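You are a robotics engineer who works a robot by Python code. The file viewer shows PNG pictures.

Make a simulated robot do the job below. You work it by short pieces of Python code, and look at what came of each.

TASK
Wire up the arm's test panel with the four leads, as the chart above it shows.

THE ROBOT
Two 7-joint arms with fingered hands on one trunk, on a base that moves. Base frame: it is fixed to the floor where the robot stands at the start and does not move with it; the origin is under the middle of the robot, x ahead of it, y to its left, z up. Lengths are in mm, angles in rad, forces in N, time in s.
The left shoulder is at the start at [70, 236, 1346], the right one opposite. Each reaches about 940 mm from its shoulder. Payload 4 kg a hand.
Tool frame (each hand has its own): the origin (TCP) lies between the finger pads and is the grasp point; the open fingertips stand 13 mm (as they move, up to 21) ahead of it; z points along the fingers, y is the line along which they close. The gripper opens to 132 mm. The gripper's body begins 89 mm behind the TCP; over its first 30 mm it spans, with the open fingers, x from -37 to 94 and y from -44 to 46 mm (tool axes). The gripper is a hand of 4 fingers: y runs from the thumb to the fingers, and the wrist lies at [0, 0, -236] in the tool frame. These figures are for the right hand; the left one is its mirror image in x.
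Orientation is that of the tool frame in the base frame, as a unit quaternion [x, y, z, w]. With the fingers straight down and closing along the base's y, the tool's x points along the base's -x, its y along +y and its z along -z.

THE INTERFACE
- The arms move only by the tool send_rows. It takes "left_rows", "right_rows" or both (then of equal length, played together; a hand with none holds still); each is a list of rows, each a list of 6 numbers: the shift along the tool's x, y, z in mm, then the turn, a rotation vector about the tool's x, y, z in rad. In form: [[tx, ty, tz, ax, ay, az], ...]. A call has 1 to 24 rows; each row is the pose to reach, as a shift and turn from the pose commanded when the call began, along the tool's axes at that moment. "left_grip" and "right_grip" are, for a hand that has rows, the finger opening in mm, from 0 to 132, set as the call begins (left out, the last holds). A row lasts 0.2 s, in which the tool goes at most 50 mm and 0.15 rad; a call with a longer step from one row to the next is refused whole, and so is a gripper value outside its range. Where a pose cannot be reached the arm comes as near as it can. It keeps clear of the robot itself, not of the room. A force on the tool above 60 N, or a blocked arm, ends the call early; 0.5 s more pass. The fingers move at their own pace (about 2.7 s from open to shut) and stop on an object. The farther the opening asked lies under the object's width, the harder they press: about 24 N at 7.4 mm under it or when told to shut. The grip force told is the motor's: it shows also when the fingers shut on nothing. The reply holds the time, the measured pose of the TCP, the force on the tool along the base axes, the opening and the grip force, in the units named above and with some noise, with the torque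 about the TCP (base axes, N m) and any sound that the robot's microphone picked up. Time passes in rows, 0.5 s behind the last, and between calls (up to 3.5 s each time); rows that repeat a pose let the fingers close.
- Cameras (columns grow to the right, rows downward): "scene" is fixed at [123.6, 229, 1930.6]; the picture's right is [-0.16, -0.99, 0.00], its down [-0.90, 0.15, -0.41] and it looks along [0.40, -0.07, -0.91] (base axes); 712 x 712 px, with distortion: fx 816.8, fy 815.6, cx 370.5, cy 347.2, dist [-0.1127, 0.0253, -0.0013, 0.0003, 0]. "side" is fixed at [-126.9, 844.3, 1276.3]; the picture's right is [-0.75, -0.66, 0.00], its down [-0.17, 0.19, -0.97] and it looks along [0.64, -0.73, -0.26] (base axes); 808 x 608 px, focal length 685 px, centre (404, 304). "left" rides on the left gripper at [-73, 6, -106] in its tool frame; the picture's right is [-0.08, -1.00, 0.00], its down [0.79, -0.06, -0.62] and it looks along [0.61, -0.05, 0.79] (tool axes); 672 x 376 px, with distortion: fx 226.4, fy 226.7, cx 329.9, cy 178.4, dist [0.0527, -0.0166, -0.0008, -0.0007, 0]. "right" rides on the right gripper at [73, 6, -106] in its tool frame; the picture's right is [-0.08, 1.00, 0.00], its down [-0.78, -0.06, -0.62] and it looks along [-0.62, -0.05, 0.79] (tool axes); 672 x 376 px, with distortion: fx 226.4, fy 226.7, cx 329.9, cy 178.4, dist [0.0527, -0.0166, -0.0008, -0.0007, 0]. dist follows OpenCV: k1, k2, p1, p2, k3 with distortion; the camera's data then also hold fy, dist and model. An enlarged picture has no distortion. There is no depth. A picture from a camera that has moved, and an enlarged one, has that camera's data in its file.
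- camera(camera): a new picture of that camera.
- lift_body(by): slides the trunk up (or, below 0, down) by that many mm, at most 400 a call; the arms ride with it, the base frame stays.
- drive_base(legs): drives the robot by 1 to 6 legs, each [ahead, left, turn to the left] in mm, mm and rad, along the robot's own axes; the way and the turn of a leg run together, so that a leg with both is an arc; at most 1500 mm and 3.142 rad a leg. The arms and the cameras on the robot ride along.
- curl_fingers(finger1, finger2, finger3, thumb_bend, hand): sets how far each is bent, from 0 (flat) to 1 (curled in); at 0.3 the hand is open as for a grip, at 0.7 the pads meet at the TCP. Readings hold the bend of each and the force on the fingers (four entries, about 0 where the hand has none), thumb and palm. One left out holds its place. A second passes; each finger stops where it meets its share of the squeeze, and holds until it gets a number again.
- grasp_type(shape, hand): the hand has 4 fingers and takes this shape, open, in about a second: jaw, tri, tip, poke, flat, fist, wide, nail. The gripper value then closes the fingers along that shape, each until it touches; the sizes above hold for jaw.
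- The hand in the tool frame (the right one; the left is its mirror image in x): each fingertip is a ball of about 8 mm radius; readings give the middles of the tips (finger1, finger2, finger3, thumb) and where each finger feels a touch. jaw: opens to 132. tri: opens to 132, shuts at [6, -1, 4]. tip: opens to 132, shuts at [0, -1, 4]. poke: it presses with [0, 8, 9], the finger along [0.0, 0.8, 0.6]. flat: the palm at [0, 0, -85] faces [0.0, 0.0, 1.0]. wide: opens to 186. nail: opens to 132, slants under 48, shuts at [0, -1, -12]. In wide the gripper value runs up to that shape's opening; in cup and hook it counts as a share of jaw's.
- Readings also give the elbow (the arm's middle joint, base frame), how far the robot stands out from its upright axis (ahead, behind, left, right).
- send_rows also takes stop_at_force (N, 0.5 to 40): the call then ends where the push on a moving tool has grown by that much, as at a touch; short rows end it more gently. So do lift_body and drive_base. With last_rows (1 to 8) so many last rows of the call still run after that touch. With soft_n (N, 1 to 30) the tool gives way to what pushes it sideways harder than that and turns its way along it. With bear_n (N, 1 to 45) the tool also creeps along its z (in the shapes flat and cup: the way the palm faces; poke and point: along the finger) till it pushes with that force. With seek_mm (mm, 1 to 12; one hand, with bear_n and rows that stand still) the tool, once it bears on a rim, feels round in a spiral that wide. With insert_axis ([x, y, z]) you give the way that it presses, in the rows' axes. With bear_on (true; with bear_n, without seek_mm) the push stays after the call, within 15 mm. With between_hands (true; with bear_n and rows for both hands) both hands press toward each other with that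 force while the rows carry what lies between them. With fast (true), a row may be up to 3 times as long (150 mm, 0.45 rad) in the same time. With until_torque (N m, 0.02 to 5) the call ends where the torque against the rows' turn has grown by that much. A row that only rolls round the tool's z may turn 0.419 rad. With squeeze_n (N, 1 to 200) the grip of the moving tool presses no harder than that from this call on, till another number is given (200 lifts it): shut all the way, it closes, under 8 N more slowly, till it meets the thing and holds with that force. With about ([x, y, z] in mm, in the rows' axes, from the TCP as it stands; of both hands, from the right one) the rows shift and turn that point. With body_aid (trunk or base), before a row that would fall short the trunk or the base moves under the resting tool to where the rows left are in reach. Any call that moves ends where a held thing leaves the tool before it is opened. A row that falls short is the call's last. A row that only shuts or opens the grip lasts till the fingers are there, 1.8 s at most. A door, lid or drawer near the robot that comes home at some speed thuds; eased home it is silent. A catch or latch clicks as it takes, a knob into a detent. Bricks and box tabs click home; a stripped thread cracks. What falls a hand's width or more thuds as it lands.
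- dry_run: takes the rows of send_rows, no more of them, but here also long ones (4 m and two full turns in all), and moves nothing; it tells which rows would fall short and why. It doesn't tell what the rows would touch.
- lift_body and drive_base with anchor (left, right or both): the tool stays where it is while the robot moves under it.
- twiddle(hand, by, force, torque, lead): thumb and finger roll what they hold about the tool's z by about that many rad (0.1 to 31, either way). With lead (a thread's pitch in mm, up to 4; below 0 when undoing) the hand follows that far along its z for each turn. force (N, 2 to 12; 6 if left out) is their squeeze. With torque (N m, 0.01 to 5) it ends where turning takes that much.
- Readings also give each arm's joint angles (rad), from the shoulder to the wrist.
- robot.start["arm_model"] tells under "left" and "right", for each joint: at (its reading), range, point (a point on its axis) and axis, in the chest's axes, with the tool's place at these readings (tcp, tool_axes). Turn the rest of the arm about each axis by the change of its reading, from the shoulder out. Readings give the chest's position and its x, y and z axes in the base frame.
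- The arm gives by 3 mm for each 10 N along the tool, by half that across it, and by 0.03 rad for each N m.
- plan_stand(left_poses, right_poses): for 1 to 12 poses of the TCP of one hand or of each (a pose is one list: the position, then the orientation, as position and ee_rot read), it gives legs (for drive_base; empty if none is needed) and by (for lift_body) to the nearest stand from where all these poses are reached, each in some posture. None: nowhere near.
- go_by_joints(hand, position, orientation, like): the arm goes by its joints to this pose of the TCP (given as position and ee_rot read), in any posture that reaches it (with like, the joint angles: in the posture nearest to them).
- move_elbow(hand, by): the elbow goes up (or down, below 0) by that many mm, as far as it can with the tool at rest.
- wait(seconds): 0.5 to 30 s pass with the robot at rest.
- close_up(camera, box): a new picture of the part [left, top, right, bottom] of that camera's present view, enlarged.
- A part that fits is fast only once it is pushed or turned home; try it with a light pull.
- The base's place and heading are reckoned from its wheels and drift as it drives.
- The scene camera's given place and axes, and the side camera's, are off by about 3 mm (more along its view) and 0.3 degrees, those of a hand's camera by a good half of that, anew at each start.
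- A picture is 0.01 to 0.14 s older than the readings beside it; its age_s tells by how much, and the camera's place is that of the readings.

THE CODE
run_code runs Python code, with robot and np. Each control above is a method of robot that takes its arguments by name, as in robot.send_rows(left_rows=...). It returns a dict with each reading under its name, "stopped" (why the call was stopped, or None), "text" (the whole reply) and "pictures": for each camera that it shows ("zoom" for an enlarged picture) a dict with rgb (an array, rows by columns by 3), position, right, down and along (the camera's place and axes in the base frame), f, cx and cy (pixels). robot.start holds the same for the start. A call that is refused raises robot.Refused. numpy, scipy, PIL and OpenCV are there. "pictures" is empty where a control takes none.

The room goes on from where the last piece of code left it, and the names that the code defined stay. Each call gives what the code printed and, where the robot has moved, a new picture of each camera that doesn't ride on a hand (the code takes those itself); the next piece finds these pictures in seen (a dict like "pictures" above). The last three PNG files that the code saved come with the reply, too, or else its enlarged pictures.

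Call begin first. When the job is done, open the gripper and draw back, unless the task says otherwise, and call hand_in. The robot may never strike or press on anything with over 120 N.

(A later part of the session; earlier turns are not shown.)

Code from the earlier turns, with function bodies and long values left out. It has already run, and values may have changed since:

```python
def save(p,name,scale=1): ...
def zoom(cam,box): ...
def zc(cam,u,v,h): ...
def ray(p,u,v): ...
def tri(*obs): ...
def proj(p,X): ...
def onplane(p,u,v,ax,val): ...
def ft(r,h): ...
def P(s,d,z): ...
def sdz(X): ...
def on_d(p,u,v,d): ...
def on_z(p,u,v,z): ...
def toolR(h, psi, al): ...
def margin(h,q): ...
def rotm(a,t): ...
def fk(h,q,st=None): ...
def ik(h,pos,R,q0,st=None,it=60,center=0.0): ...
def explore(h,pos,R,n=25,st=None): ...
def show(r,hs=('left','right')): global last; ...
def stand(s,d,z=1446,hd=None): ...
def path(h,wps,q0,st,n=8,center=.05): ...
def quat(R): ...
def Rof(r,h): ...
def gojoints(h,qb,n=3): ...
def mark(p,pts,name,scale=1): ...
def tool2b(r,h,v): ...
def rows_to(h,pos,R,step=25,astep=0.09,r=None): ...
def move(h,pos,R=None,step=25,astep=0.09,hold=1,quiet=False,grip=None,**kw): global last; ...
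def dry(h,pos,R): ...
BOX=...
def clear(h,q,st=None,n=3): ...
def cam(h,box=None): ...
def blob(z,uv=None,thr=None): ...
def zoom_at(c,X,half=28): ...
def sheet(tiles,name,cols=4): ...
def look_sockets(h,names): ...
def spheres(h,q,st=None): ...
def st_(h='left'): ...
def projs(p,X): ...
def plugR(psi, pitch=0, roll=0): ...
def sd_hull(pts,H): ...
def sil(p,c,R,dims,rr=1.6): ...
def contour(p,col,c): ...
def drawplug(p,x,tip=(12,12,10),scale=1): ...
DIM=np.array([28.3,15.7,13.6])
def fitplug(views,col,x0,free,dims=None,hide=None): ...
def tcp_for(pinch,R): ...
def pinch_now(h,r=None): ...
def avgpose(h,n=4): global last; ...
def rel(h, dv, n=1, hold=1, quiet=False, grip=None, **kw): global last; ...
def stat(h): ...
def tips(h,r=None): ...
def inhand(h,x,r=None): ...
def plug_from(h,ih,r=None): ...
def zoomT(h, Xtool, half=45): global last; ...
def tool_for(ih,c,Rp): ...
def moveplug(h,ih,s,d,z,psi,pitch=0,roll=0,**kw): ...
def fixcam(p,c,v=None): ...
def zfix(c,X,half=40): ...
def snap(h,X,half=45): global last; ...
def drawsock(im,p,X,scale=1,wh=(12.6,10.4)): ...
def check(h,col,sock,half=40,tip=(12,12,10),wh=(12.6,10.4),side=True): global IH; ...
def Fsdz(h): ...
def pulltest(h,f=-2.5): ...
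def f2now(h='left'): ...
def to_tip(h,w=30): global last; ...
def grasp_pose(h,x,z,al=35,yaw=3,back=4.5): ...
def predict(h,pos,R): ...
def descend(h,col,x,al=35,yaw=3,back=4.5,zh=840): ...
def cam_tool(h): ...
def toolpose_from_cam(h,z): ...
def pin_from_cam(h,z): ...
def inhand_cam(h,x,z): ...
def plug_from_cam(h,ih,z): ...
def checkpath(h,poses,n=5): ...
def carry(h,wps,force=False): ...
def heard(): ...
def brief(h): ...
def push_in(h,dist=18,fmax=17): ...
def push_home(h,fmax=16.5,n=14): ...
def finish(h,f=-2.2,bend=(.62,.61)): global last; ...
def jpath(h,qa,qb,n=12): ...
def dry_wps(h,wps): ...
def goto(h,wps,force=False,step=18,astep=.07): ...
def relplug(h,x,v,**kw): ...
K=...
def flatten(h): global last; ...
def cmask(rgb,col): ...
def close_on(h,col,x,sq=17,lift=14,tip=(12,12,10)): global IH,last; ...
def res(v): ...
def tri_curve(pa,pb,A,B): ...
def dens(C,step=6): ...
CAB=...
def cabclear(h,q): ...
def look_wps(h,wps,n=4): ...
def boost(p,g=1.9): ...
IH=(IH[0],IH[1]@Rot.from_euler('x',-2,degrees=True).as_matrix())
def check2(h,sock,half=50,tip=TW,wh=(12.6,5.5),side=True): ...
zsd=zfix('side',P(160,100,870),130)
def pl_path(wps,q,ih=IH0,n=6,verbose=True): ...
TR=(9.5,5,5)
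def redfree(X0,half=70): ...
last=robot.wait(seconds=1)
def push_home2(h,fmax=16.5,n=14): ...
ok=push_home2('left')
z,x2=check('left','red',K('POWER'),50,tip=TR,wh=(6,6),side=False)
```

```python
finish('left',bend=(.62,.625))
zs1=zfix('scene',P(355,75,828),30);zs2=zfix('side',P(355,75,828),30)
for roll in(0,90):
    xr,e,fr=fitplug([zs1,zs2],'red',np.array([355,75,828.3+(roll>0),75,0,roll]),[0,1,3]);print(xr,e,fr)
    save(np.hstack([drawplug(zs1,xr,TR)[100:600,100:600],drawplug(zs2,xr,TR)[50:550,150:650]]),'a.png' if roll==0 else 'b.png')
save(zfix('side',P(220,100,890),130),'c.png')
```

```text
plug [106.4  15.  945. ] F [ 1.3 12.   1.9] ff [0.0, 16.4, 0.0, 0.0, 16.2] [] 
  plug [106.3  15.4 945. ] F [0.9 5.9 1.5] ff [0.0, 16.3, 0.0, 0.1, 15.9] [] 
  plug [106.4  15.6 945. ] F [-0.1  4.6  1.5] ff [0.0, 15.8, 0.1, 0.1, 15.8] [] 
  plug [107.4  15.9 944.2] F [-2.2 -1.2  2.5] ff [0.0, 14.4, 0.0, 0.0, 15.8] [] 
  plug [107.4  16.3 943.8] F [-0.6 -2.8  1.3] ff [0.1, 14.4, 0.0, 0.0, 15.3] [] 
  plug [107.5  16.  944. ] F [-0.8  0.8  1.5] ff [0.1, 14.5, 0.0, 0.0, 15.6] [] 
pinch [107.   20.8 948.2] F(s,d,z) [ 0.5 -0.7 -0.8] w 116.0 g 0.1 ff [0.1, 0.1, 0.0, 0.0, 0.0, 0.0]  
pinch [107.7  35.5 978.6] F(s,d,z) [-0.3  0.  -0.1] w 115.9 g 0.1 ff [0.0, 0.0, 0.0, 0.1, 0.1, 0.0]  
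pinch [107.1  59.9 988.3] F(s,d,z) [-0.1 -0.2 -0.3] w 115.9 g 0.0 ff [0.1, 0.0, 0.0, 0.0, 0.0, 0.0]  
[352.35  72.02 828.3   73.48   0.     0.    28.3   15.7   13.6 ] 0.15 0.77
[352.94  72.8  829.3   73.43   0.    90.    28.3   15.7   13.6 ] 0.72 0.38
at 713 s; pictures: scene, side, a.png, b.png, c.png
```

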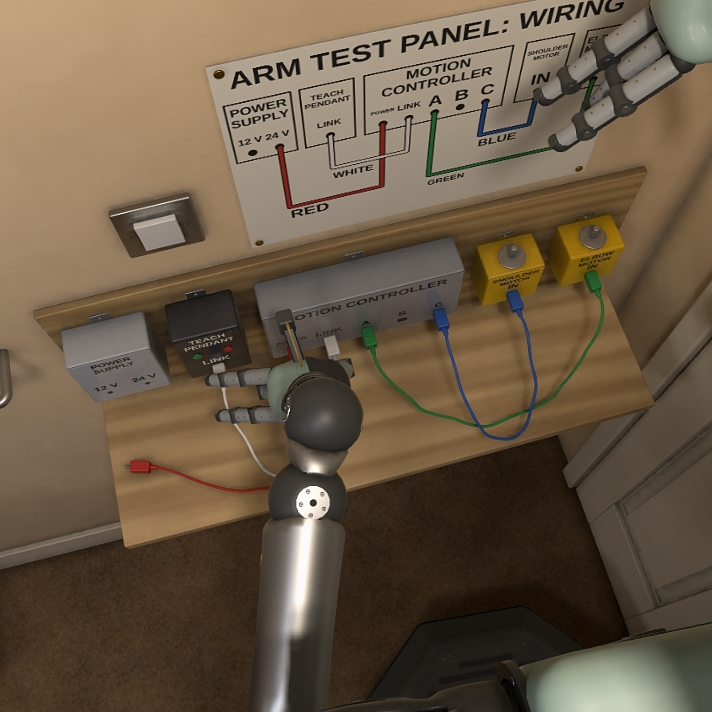

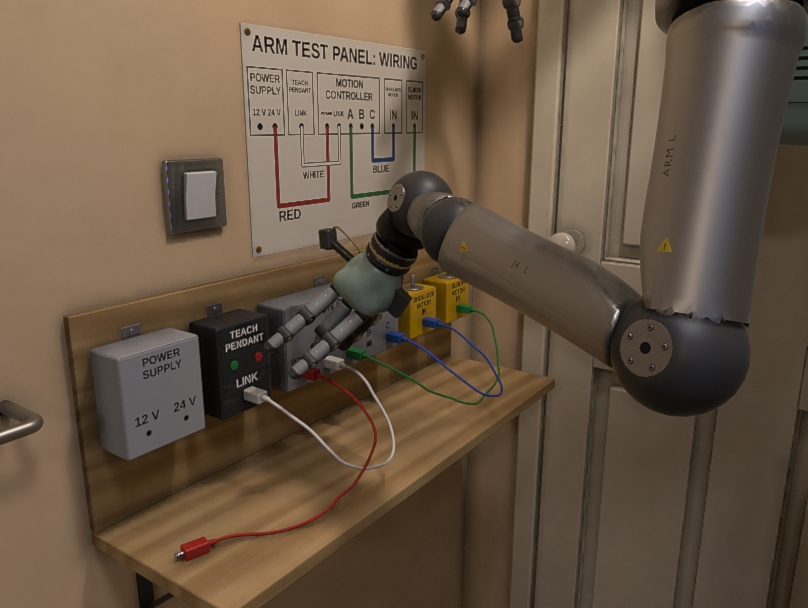

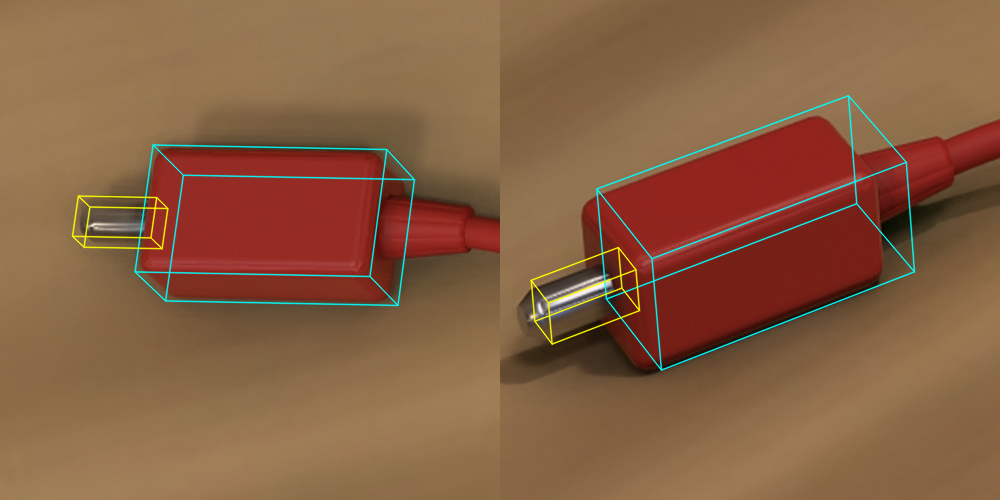

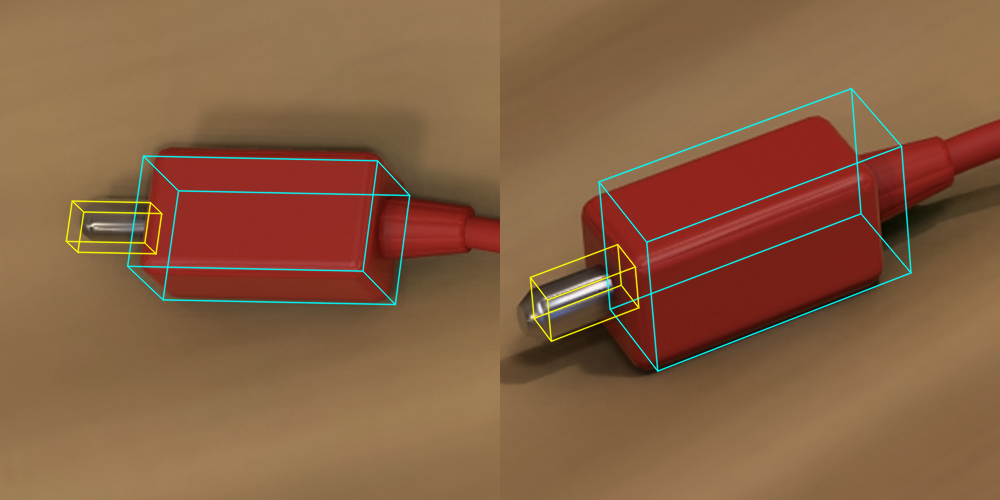

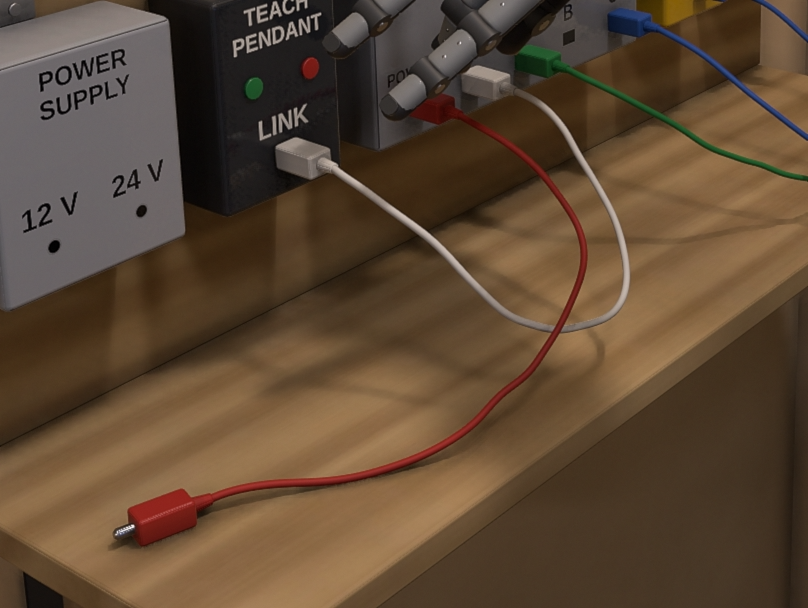

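```python
xr=np.r_[352.4,72.0,828.3,73.5,0,0,DIM]
CAB['red']=dens([(107,30,946),(110,70,935),(135,120,905),(180,145,870),(220,135,835),(260,105,825),(325,80,828)])
BOX['plugPW']=([99,0,938],[115,32,953])
W=[(220,80,992,8,34),(330,100,945,38,34),(350,98,875,68,34),(348.5,85,850,76.5,34),(348,73.3,846,76.5,34)]
look_wps('left',W)
to_tip('left',27)
goto('left',W)
z=snap('left',P(*xr[:3]),45)
x,e,fr=fitplug([z],'red',xr,[0,1,3],hide=tips('left'));print(x,e,fr)
save(drawplug(z,x,TR,1.5),'a.png');save(cam('left'),'b.png',1.5)
```

```text
(220, 80, 992, 8, 34) way (50, 'spare', 'TP') (61, 'spare', 'white') | end [(76, 'spare', 'PS'), (101, 'cam', 'TP')] [(123, 'spare', 'white'), (126, 'palm', 'white'), (152, 'palm', 'red')] 0.0 0.31
(330, 100, 945, 38, 34) way (90, 'cam', 'PS') (112, 'palm', 'white') | end [(91, 'cam', 'PS'), (107, 'palm', 'PS')] [(113, 'palm', 'white'), (143, 'neck', 'white'), (155, 'spare', 'white')] 0.0 0.54
(350, 98, 875, 68, 34) way (57, 'spare', 'shelf') (57, 'palm', 'white') | end [(57, 'spare', 'shelf'), (74, 'palm', 'plugTP')] [(57, 'palm', 'white'), (66, 'neck', 'white'), (102, 'palm', 'red')] 0.0 0.49
(348.5, 85, 850, 76.5, 34) way (29, 'spare', 'shelf') (34, 'neck', 'white') | end [(29, 'spare', 'shelf'), (48, 'neck', 'plugTP')] [(34, 'neck', 'white'), (34, 'palm', 'white'), (74, 'wrist', 'white')] 0.0 0.4
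(348, 73.3, 846, 76.5, 34) way (20, 'spare', 'shelf') (27, 'neck', 'white') | end [(20, 'spare', 'shelf'), (36, 'neck', 'plugTP')] [(27, 'neck', 'white'), (29, 'palm', 'white'), (67, 'wrist', 'white')] 0.0 0.4
tip [[-22.4, 100.7, -11.1], [0.2, 18.2, 3.9], [22.5, 99.1, -8.4], [-0.4, -22.7, 3.1]] [0.03, 0.64, 0.03, 0.62] 25.5 [0.0, 0.1, 0.0, 0.1, 0.0, 0.0]
  path [221.  82. 995.] (48, 'spare', 'TP') ikerr 0.0 margin 0.31
  path [329. 102. 948.] (90, 'cam', 'PS') ikerr 0.0 margin 0.54
  path [348. 100. 878.] (57, 'spare', 'shelf') ikerr 0.0 margin 0.5
  path [346.  87. 853.] (29, 'spare', 'shelf') ikerr 0.0 margin 0.41
  path [346.  75. 849.] (21, 'spare', 'shelf') ikerr 0.0 margin 0.41
at [219.6  78.2 992.9] 0.2 [-0.185, -0.079, 0.408, 2.131, -0.387, -1.323, 1.812] [(76, 'spare', 'PS'), (102, 'cam', 'TP')]
at [330.7 102.  944.8] 0.4 [-0.309, 0.339, 0.136, 1.983, 0.215, -1.267, 2.173] [(94, 'cam', 'PS'), (109, 'palm', 'PS')]
at [349.   97.8 875.2] 0.3 [-0.054, 0.517, -0.314, 1.609, 0.745, -1.389, 2.506] [(57, 'spare', 'shelf'), (75, 'palm', 'plugTP')]
at [348.7  84.5 849.4] 0.4 [0.065, 0.457, -0.363, 1.421, 0.791, -1.391, 2.574] [(29, 'spare', 'shelf'), (49, 'neck', 'plugTP')]
at [347.5  74.1 846.7] 0.4 [0.101, 0.436, -0.36, 1.37, 0.78, -1.381, 2.576] [(21, 'spare', 'shelf'), (36, 'neck', 'plugTP')]
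[355.43  69.07 828.3   73.16   0.     0.    28.3   15.7   13.6 ] 0.08 0.93
at 724 s; pictures: scene, side, a.png, b.png
```

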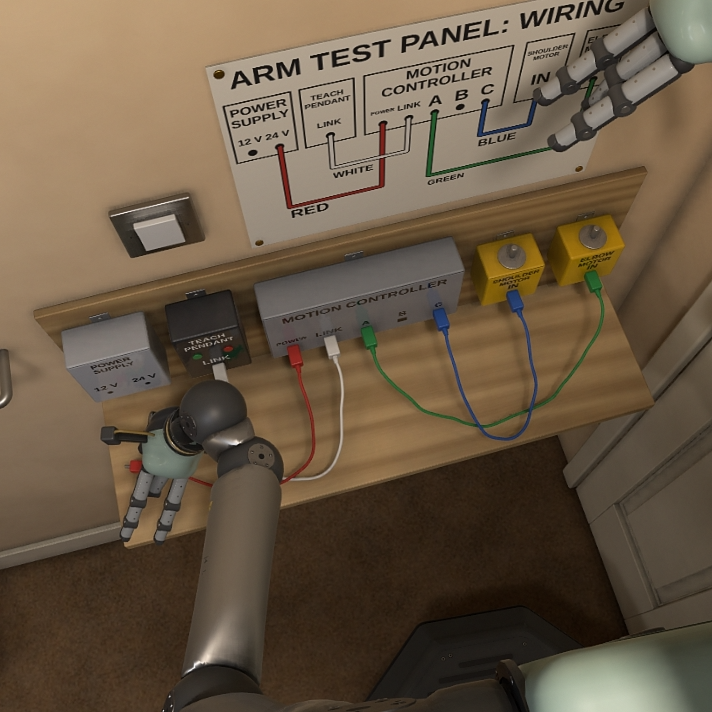

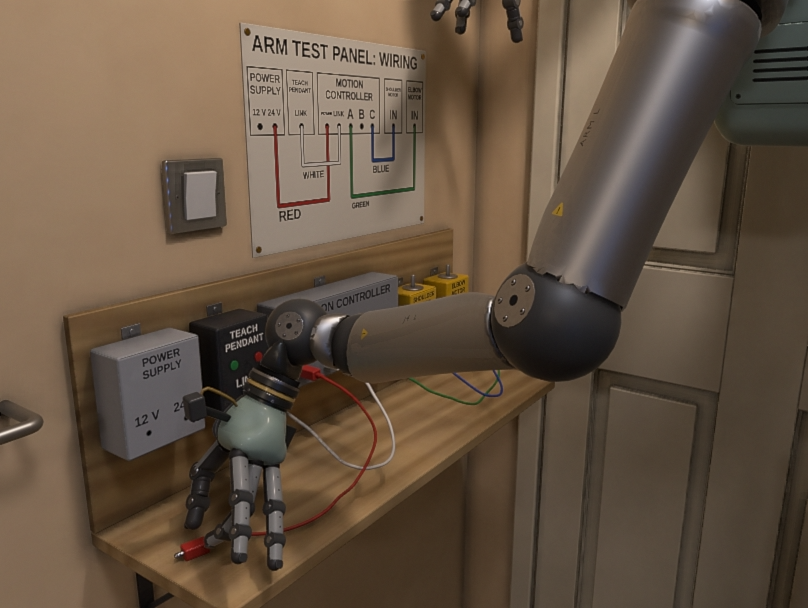

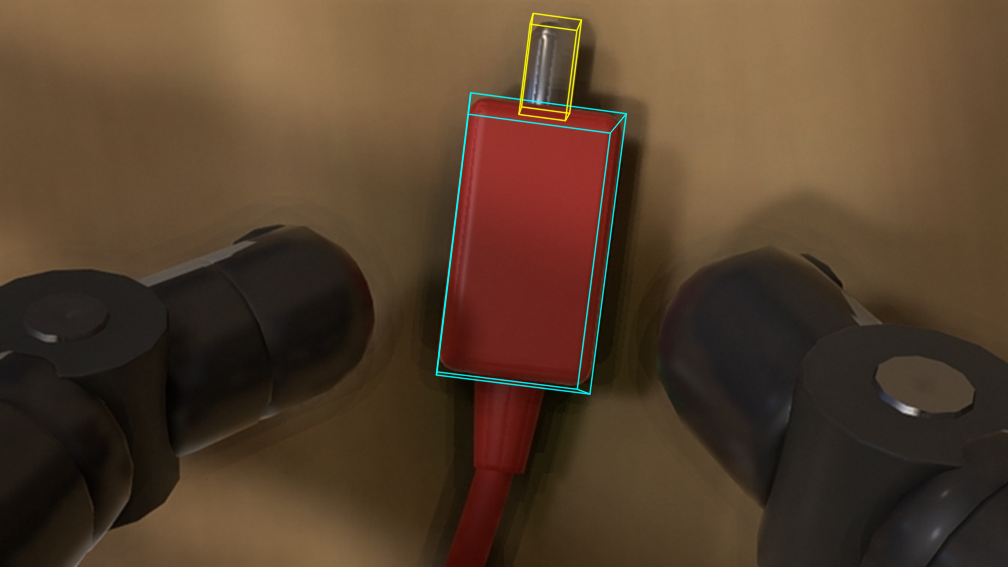

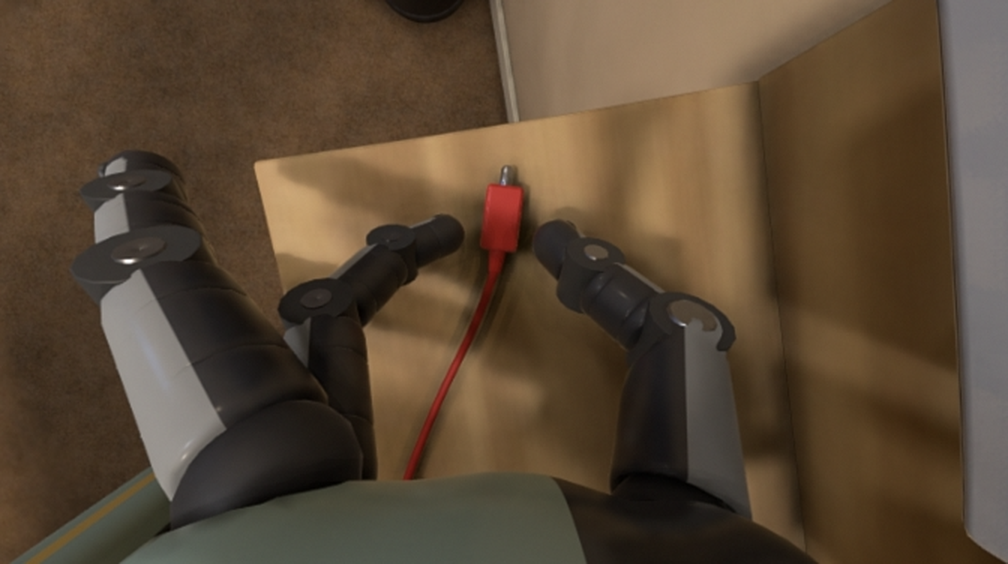

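```python
x=descend('left','red',x,al=34,yaw=3);ft(last,'left')
```

```text
pinch [351.6  71.  839. ] F(s,d,z) [0.6 0.3 0.6] w 27.2 g 0.0 ff [0.0, 0.0, 0.1, 0.1, 0.1, 0.0]  
plug [356.11  69.41 828.3   73.23   0.     0.  ] 0.06 0.93
shift [0.13 1.03]
pinch [352.   70.9 830.6] F(s,d,z) [-0.8 -0.6  0.6] w 27.1 g 0.0 ff [0.0, 0.0, 0.0, 0.0, 1.1, 0.1] STOP stopped in row 11 (left hand): the force on the tool changed by as much as was asked; the 
   >> left_touch: [-, -, -, [5.8, -25.3, 14.3]]
plug [355.36  69.11 828.3   73.24   0.     0.  ] 0.1 0.93
tip [[-22.6, 102.1, -11.6], [0.6, 20.9, 4.2], [22.3, 102.9, -11.7], [0.4, -22.8, 3.0]] [0.01, 0.62, 0.01, 0.62] 27.1 [0.0, 0.0, 0.0, 0.0, 0.9, 0.0]
at 729 s; pictures: scene, side, a.png
```

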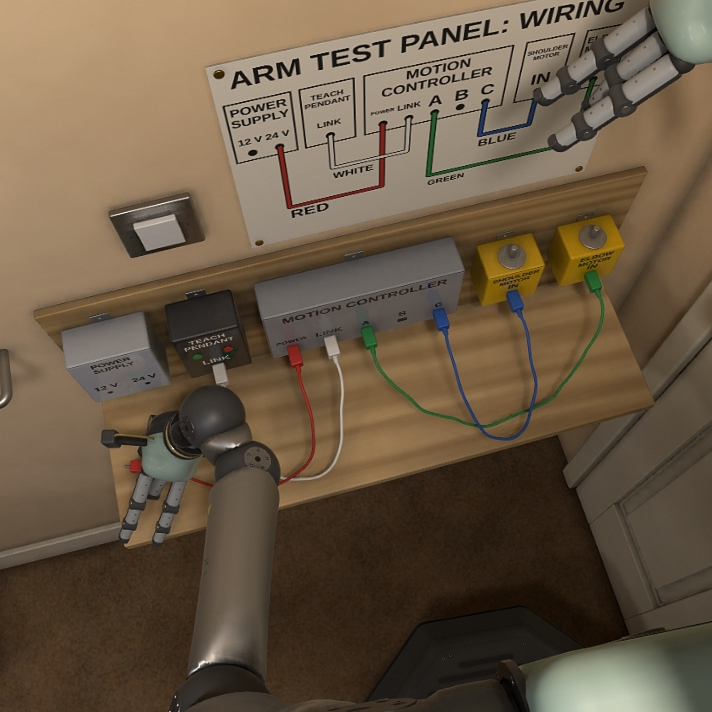

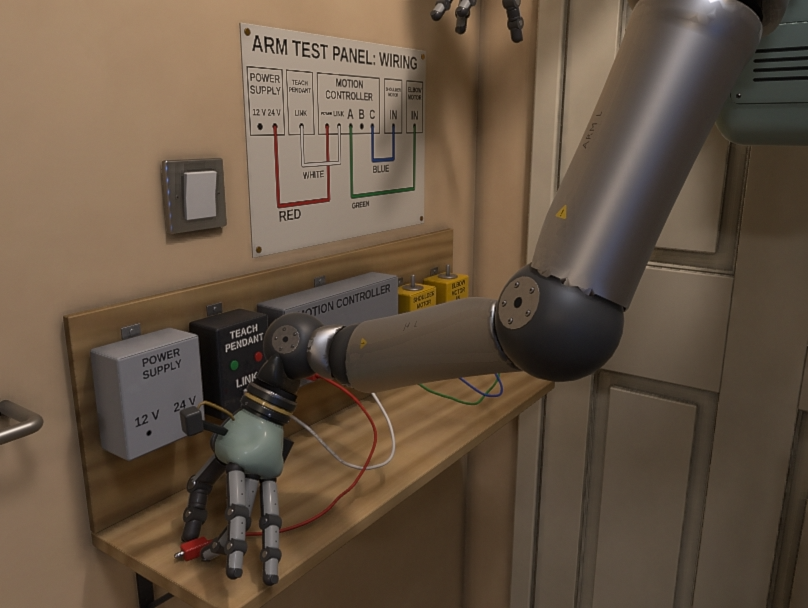

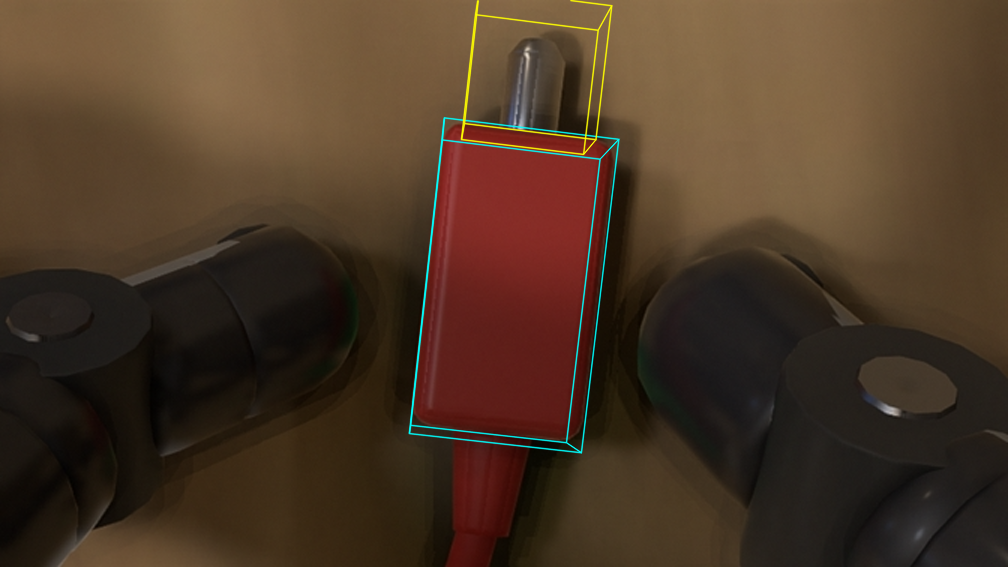

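```python
x=close_on('left','red',x,sq=18,lift=14,tip=TR)
xx=plug_from('left',IH);z=snap('left',P(*xx[:3]),45);xx=plug_from('left',IH)
zs=zfix('side',P(*xx[:3]),25)
x2,e,fr=fitplug([z],'red',xx,[0,1,3],hide=tips('left'));print(xx,x2[:6],e,fr)
x3,e,fr=fitplug([zs],'red',x2,[0,2,4,5],hide=tips('left'));print(x3[:6],e,fr)
save(drawplug(z,x2,TR,1.5),'b.png');save(drawplug(boost(zs,1.4),x2,TR),'c.png')
```

```text
pinch [351.6  71.8 833.3] F(s,d,z) [0.5 1.7 4.5] w 11.9 g 17.8 ff [0.1, 15.8, 4.1, 0.0, 15.9, 0.0]  
   >> left_touch: [-, [-0.7, 7.8, 4.9], [25.8, 89.2, 3.1], [-0.1, -9.4, 3.5]]
pinch [352.2  72.1 831.2] F(s,d,z) [ 0.5 -0.5 -0.1] w 102.2 g 15.9 ff [0.0, 16.4, 0.0, 0.0, 16.4, 0.0]  
   >> left_touch: [-, [-0.3, 6.5, 4.6], -, [-0.4, -8.3, 2.8]]
fingers [[-22.6, 98.9, -8.6], [-0.5, 11.3, 5.0], [23.3, 103.1, -12.1], [0.2, -14.4, 2.9]] [0.04, 0.68, 0.01, 0.66] 102.2 [0.0, 16.4, 0.0, 0.0, 16.4, 0.0]
plug [355.35  69.81 827.55  75.24   0.     0.  ] 0.06 0.94
in hand [-1.29 -1.59  9.33]
pinch [352.3  70.9 845.4] F(s,d,z) [-0.6  0.1  0.4] w 102.2 g 16.1 ff [0.1, 16.4, 0.1, 0.0, 16.4, 0.0]  
   >> left_touch: [-, [-0.3, 6.7, 4.6], -, [0.4, -9.5, 2.2]]
[355.81  69.32 841.85  75.22   0.07   0.  ] [356.18  68.79 841.85  74.94   0.07   0.  ] 0.05 0.95
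[352.76  68.79 840.93  74.94   0.67  -2.18] 0.11 0.66
at 736 s; pictures: scene, side, a.png, b.png, c.png
```

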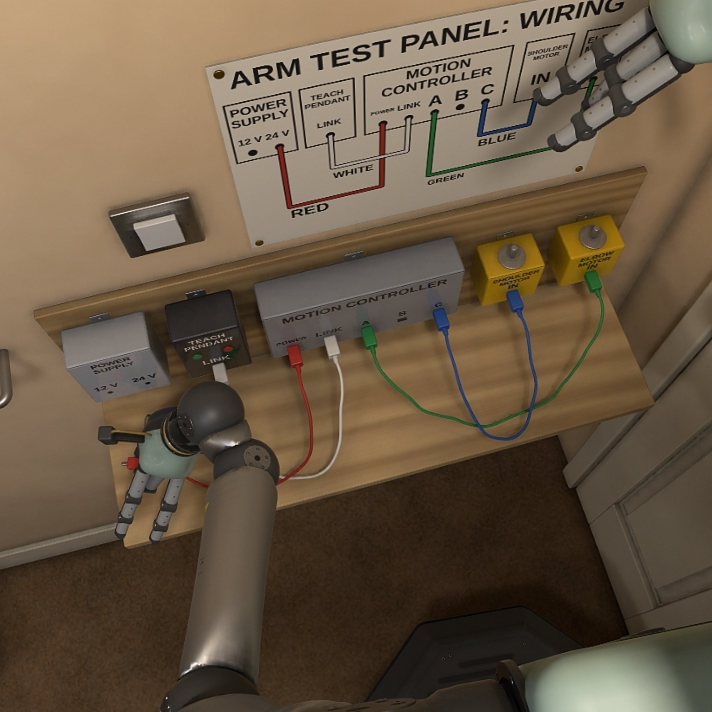

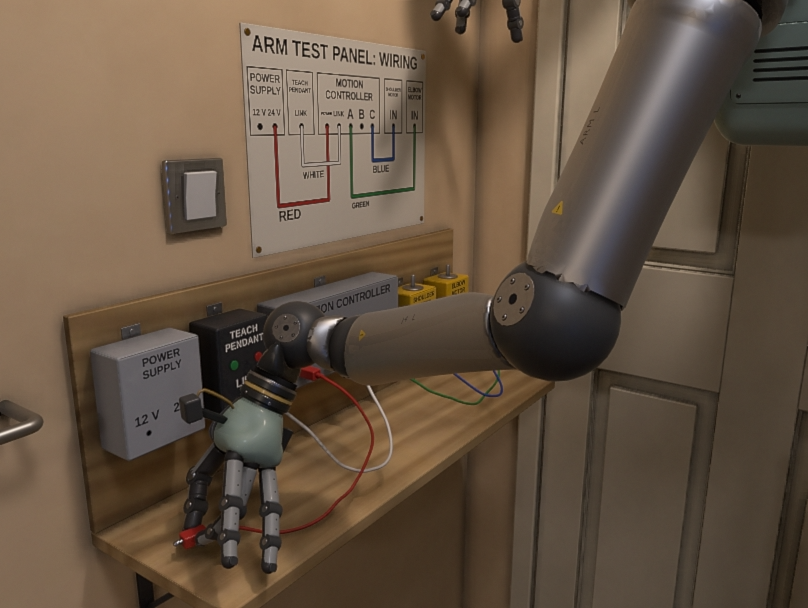

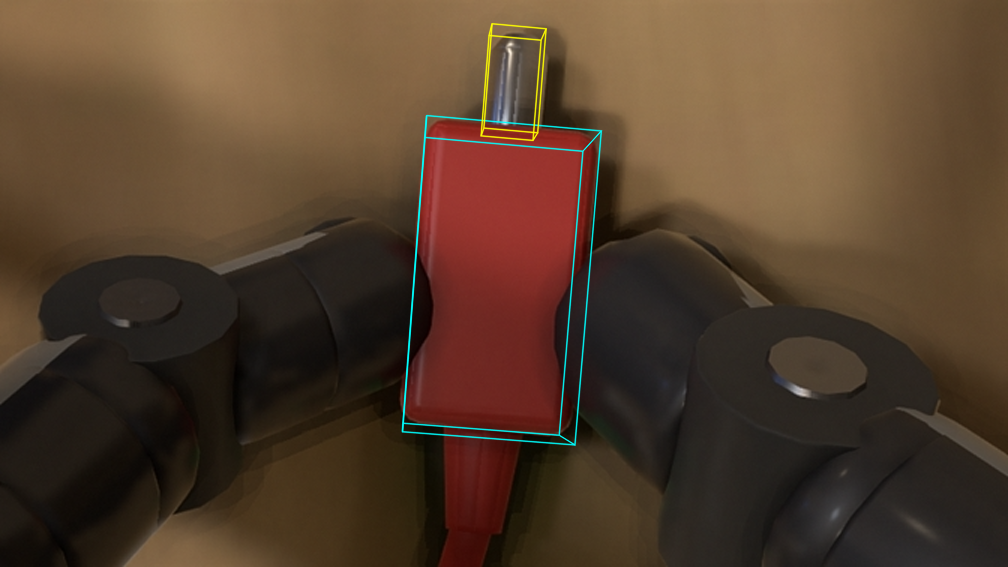

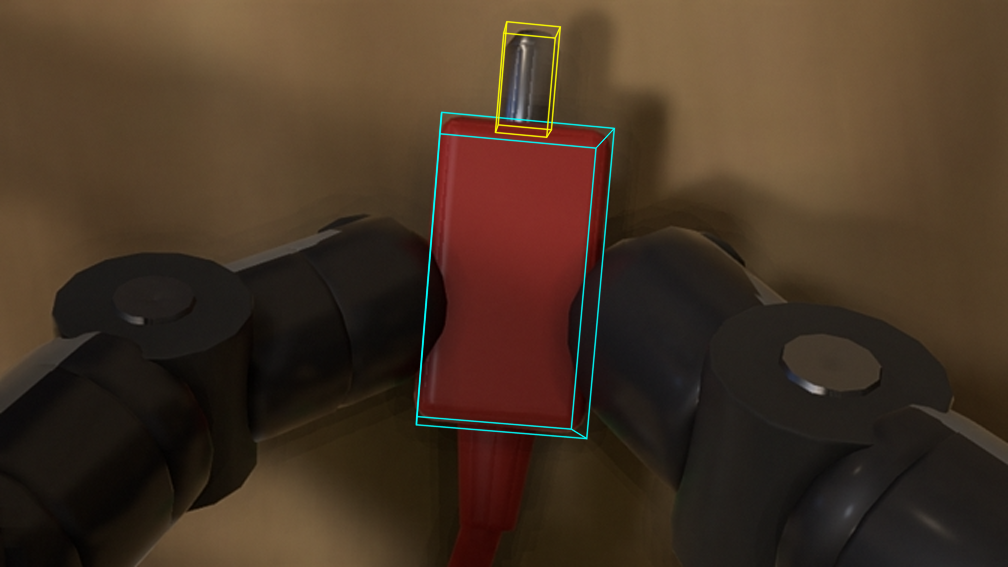

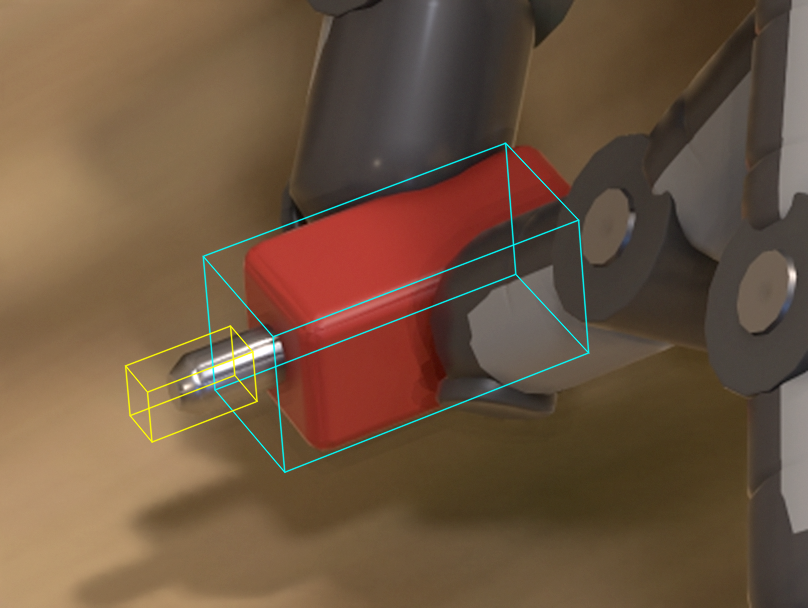

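```python
carry('left',[(352,95,872,62),(330,90,925,25),(304,58,946,0),(302.5,42,946,0)])
z,x2=check('left','red',K('24V'),50,tip=TR,wh=(6,6));save(cam('left'),'c.png',1.5)
```

```text
path [347.  99. 879.] (27, 'spare', 'shelf') ikerr 0.0 margin 0.53
  path [329.  96. 932.] (65, 'spare', 'shelf') ikerr 0.0 margin 0.58
  path [306.  64. 953.] (52, 'spare', 'PS') ikerr 0.0 margin 0.44
  path [304.  48. 953.] (38, 'spare', 'PS') ikerr 0.0 margin 0.48
plug [350.7  95.5 872.4  62.2  -0.1   0.3] q [-0.103, 0.51, -0.267, 1.648, 0.677, -1.337, 2.468] [(57, 'spare', 'shelf'), (79, 'palm', 'plugTP')] ff [0.1, 16.4, 0.0, 0.0, 16.4, 0.0]
plug [331.7  90.8 926.3  24.9  -0.1  -0.4] q [-0.3, 0.206, 0.374, 1.934, -0.264, -1.117, 2.182] [(82, 'cam', 'PS'), (104, 'spare', 'shelf')] ff [0.0, 16.1, 0.1, 0.0, 16.1, 0.0]
plug [304.   57.4 944.5  -0.1   0.1   0. ] q [-0.105, 0.15, 0.637, 1.838, -0.993, -1.044, 2.171] [(53, 'spare', 'PS'), (55, 'cam', 'PS')] ff [0.1, 16.1, 0.1, 0.0, 16.2, 0.0]
plug [302.   43.3 946.4  -0.1   0.1   0. ] q [-0.07, 0.162, 0.613, 1.806, -0.967, -1.059, 2.161] [(39, 'spare', 'PS'), (44, 'cam', 'PS')] ff [0.1, 16.1, 0.0, 0.0, 16.1, 0.0]
pred [301.98  43.07 946.23   0.08  -0.03   0.1 ] 
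fit  [300.69  43.22 946.23  -0.18  -0.03   0.1 ] 0.06 0.94
at 745 s; pictures: scene, side, a.png, b.png, c.png
```

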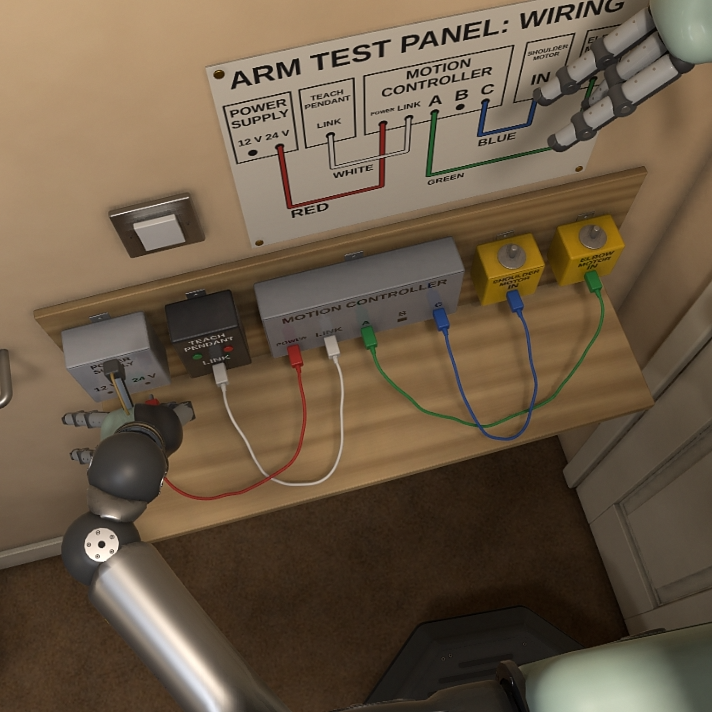

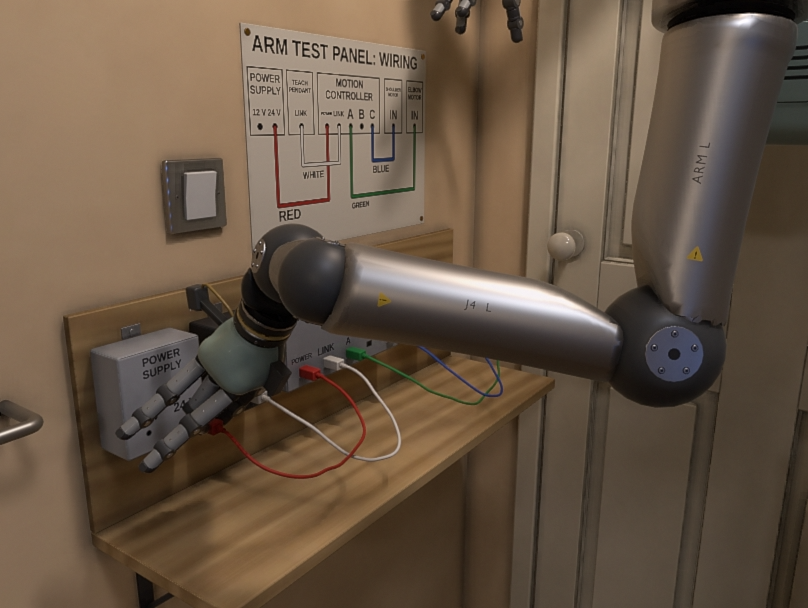

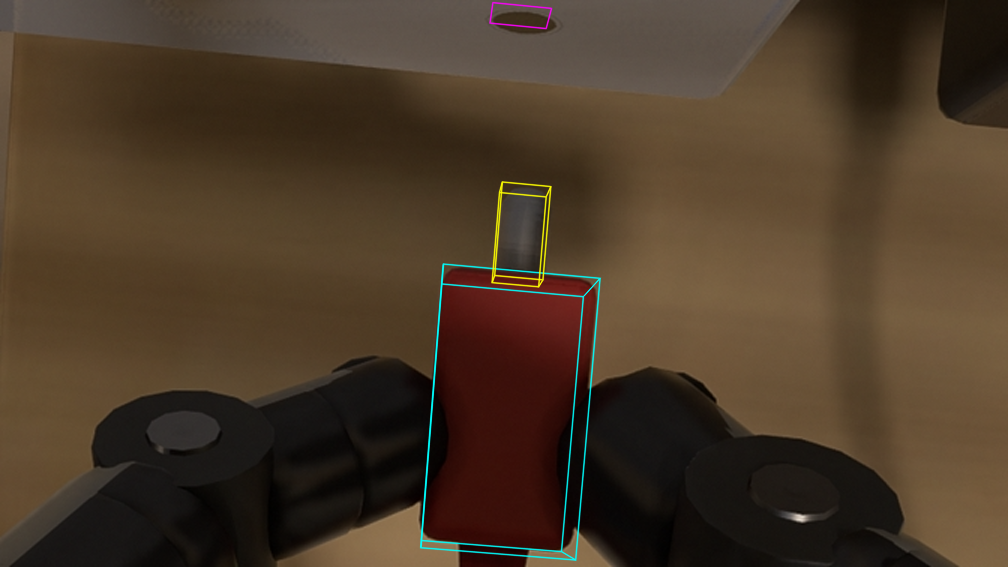

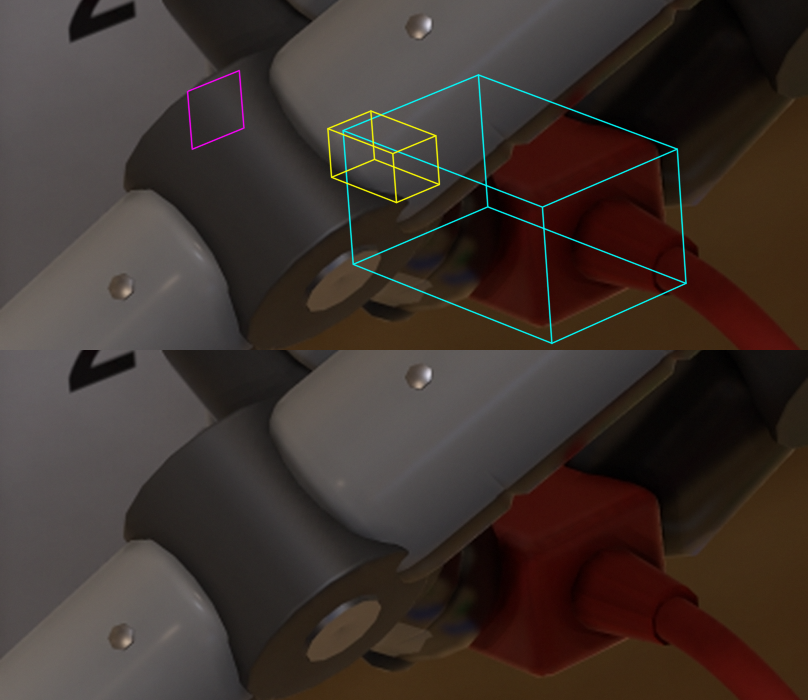

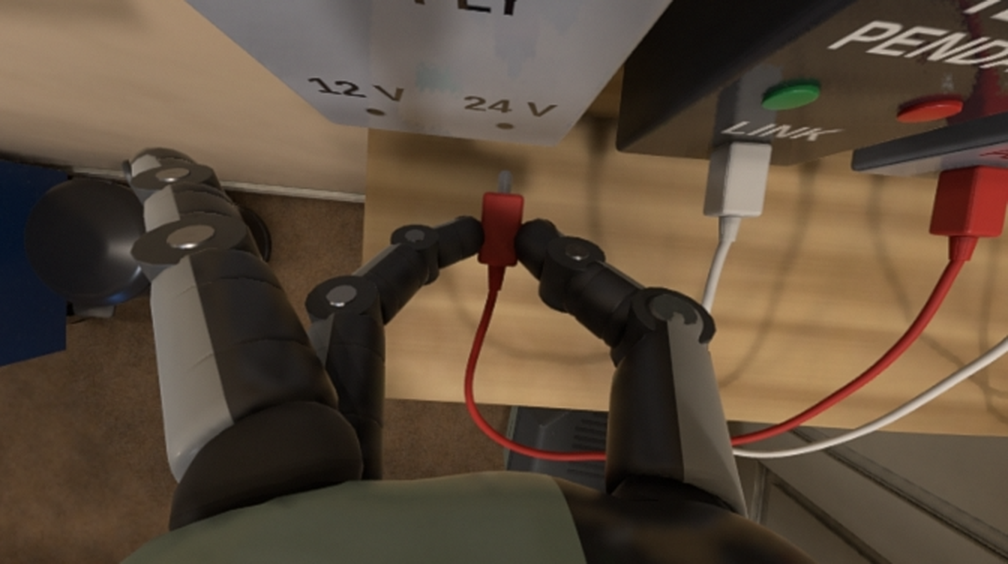

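```python
rel('left',(1.5,-13,-1.0),n=4,hold=3)
z,x2=check('left','red',K('24V'),50,tip=TR,wh=(6,6));save(boost(z,1.6),'c.png',1.5)
print('socket seen earlier from the side',on_d(zsd,63.3,220,1.8))
```

```text
pinch [302.8  33.  948.7] F(s,d,z) [ 0.8 -0.1 -0.7] w 102.2 g 16.5 ff [0.0, 16.1, 0.1, 0.1, 16.1, 0.0]  
   >> left_touch: [-, [-0.3, 7.2, 4.5], -, [-0.1, -8.9, 3.0]]
pred [302.23  28.94 945.15   0.05   0.1   -0.01] 
fit  [302.45  29.35 945.15  -0.29   0.1   -0.01] 0.06 0.92
socket seen earlier from the side [302.58   1.8  945.73]
at 747 s; pictures: scene, side, a.png, b.png, c.png
```

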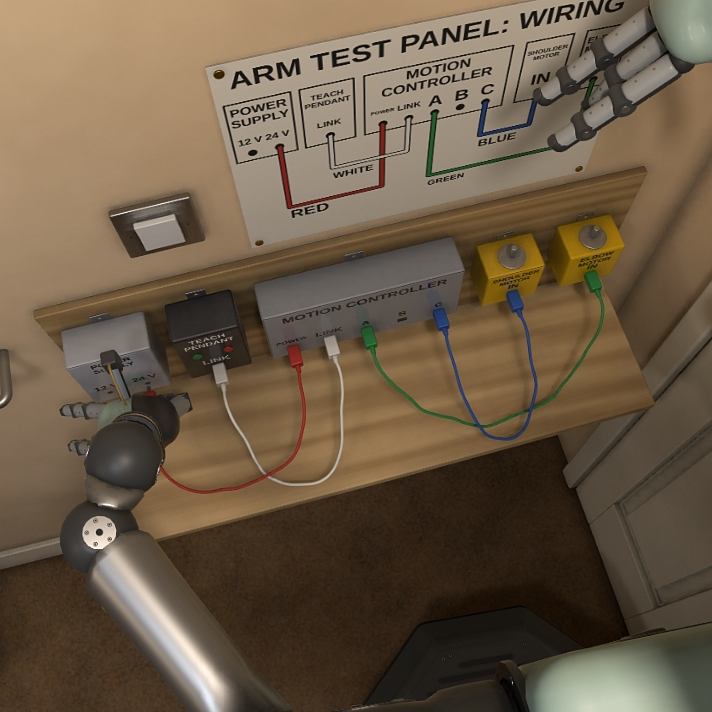

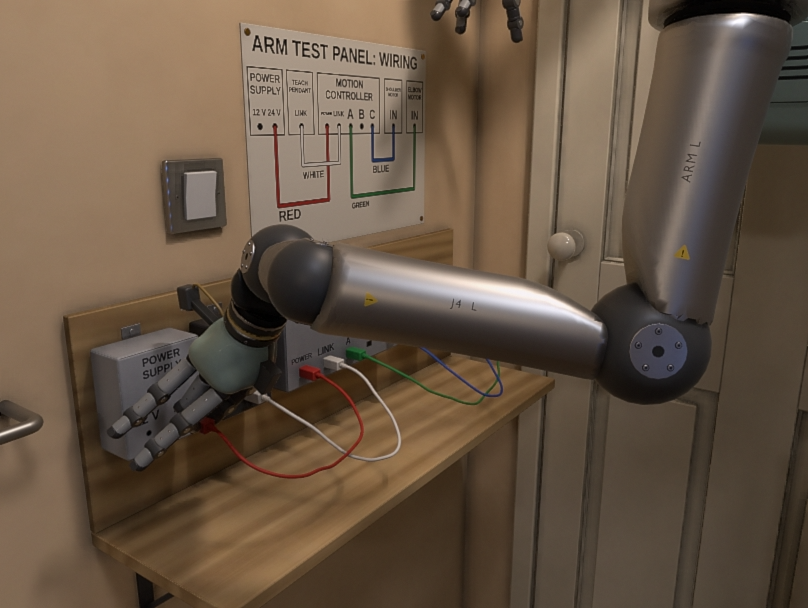

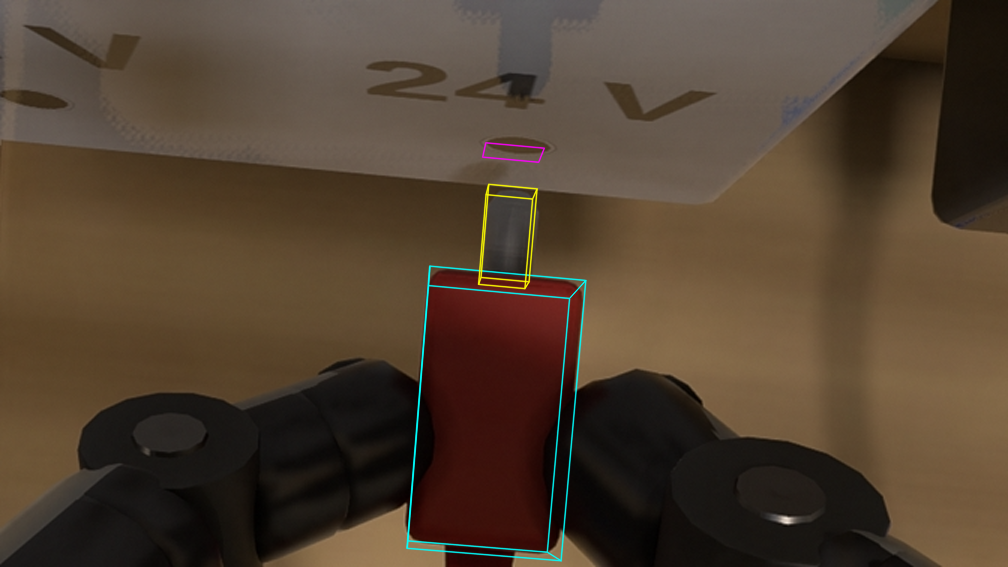

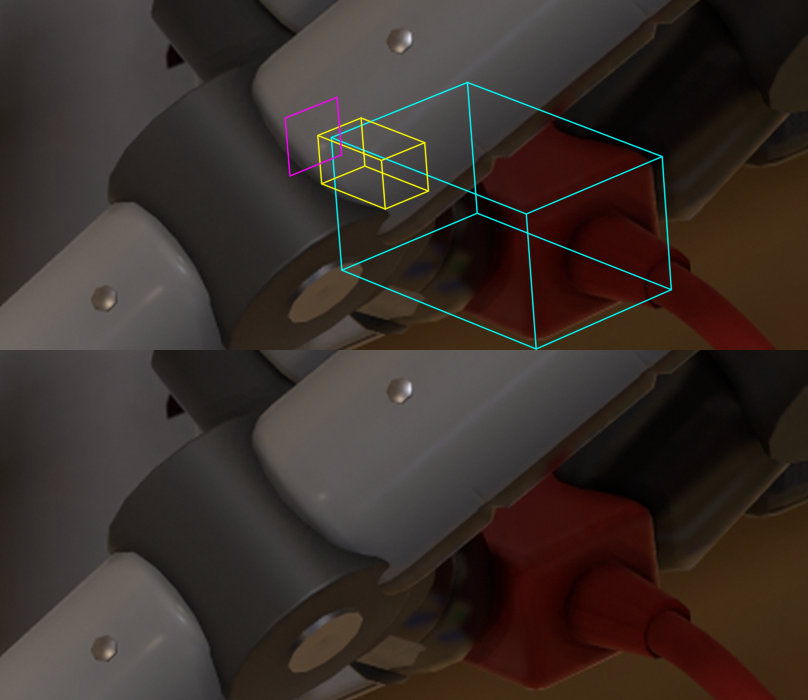

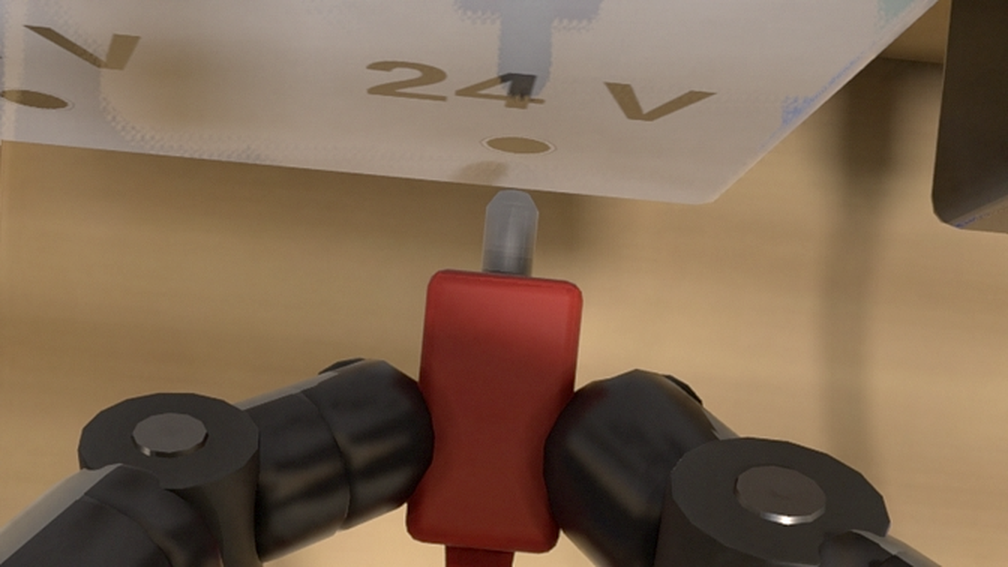

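```python
push_in('left',15)
if plug_from('left',IH)[1]<23:
    ok=push_home2('left');print(ok)
z,x2=check('left','red',K('24V'),50,tip=TR,wh=(6,6),side=False);save(boost(z,1.6),'c.png',1.5)
```

```text
plug [304.   21.1 944.6] F [-0.2  3.2  0.9] ff [0.0, 16.9, 0.0, 0.1, 17.6] [] STOP
  plug [303.8  20.8 944.9] F [0.1 4.6 0.6] ff [0.1, 17.2, 0.0, 0.1, 17.6] [] 
  plug [304.1  20.7 944.7] F [-1.   5.3  0.3] ff [0.1, 17.2, 0.0, 0.0, 18.1] [] 
  plug [304.2  20.6 944.6] F [-1.4  8.4  1.2] ff [0.1, 17.2, 0.0, 0.0, 18.4] [] 
  plug [303.6  20.4 945.3] F [-1.1  9.3  1.4] ff [0.0, 17.4, 0.0, 0.0, 18.7] [] 
  plug [303.6  20.2 945.6] F [-0.8  9.8  1.9] ff [0.0, 17.6, 0.0, 0.0, 18.7] [] 
  plug [303.7  19.2 945.2] F [-0.4 10.9  2.1] ff [0.0, 17.9, 0.0, 0.0, 18.9] [] 
  plug [303.6  15.6 945. ] F [-0.7  9.1  1.7] ff [0.0, 17.6, 0.0, 0.0, 18.9] ['heard: snap'] 
  plug [303.7  15.2 945.2] F [-1.1  9.   1.7] ff [0.0, 17.5, 0.0, 0.1, 18.9] [] 
  plug [304.   15.9 944.5] F [-0.8  9.2  1.9] ff [0.0, 17.5, 0.0, 0.0, 19.0] [] 
True
pred [304.05  15.9  944.62   0.01  -0.14   0.25] 
fit  [303.24  15.83 944.62  -1.3   -0.14   0.25] 0.06 0.95
at 757 s; pictures: scene, side, a.png, c.png
```

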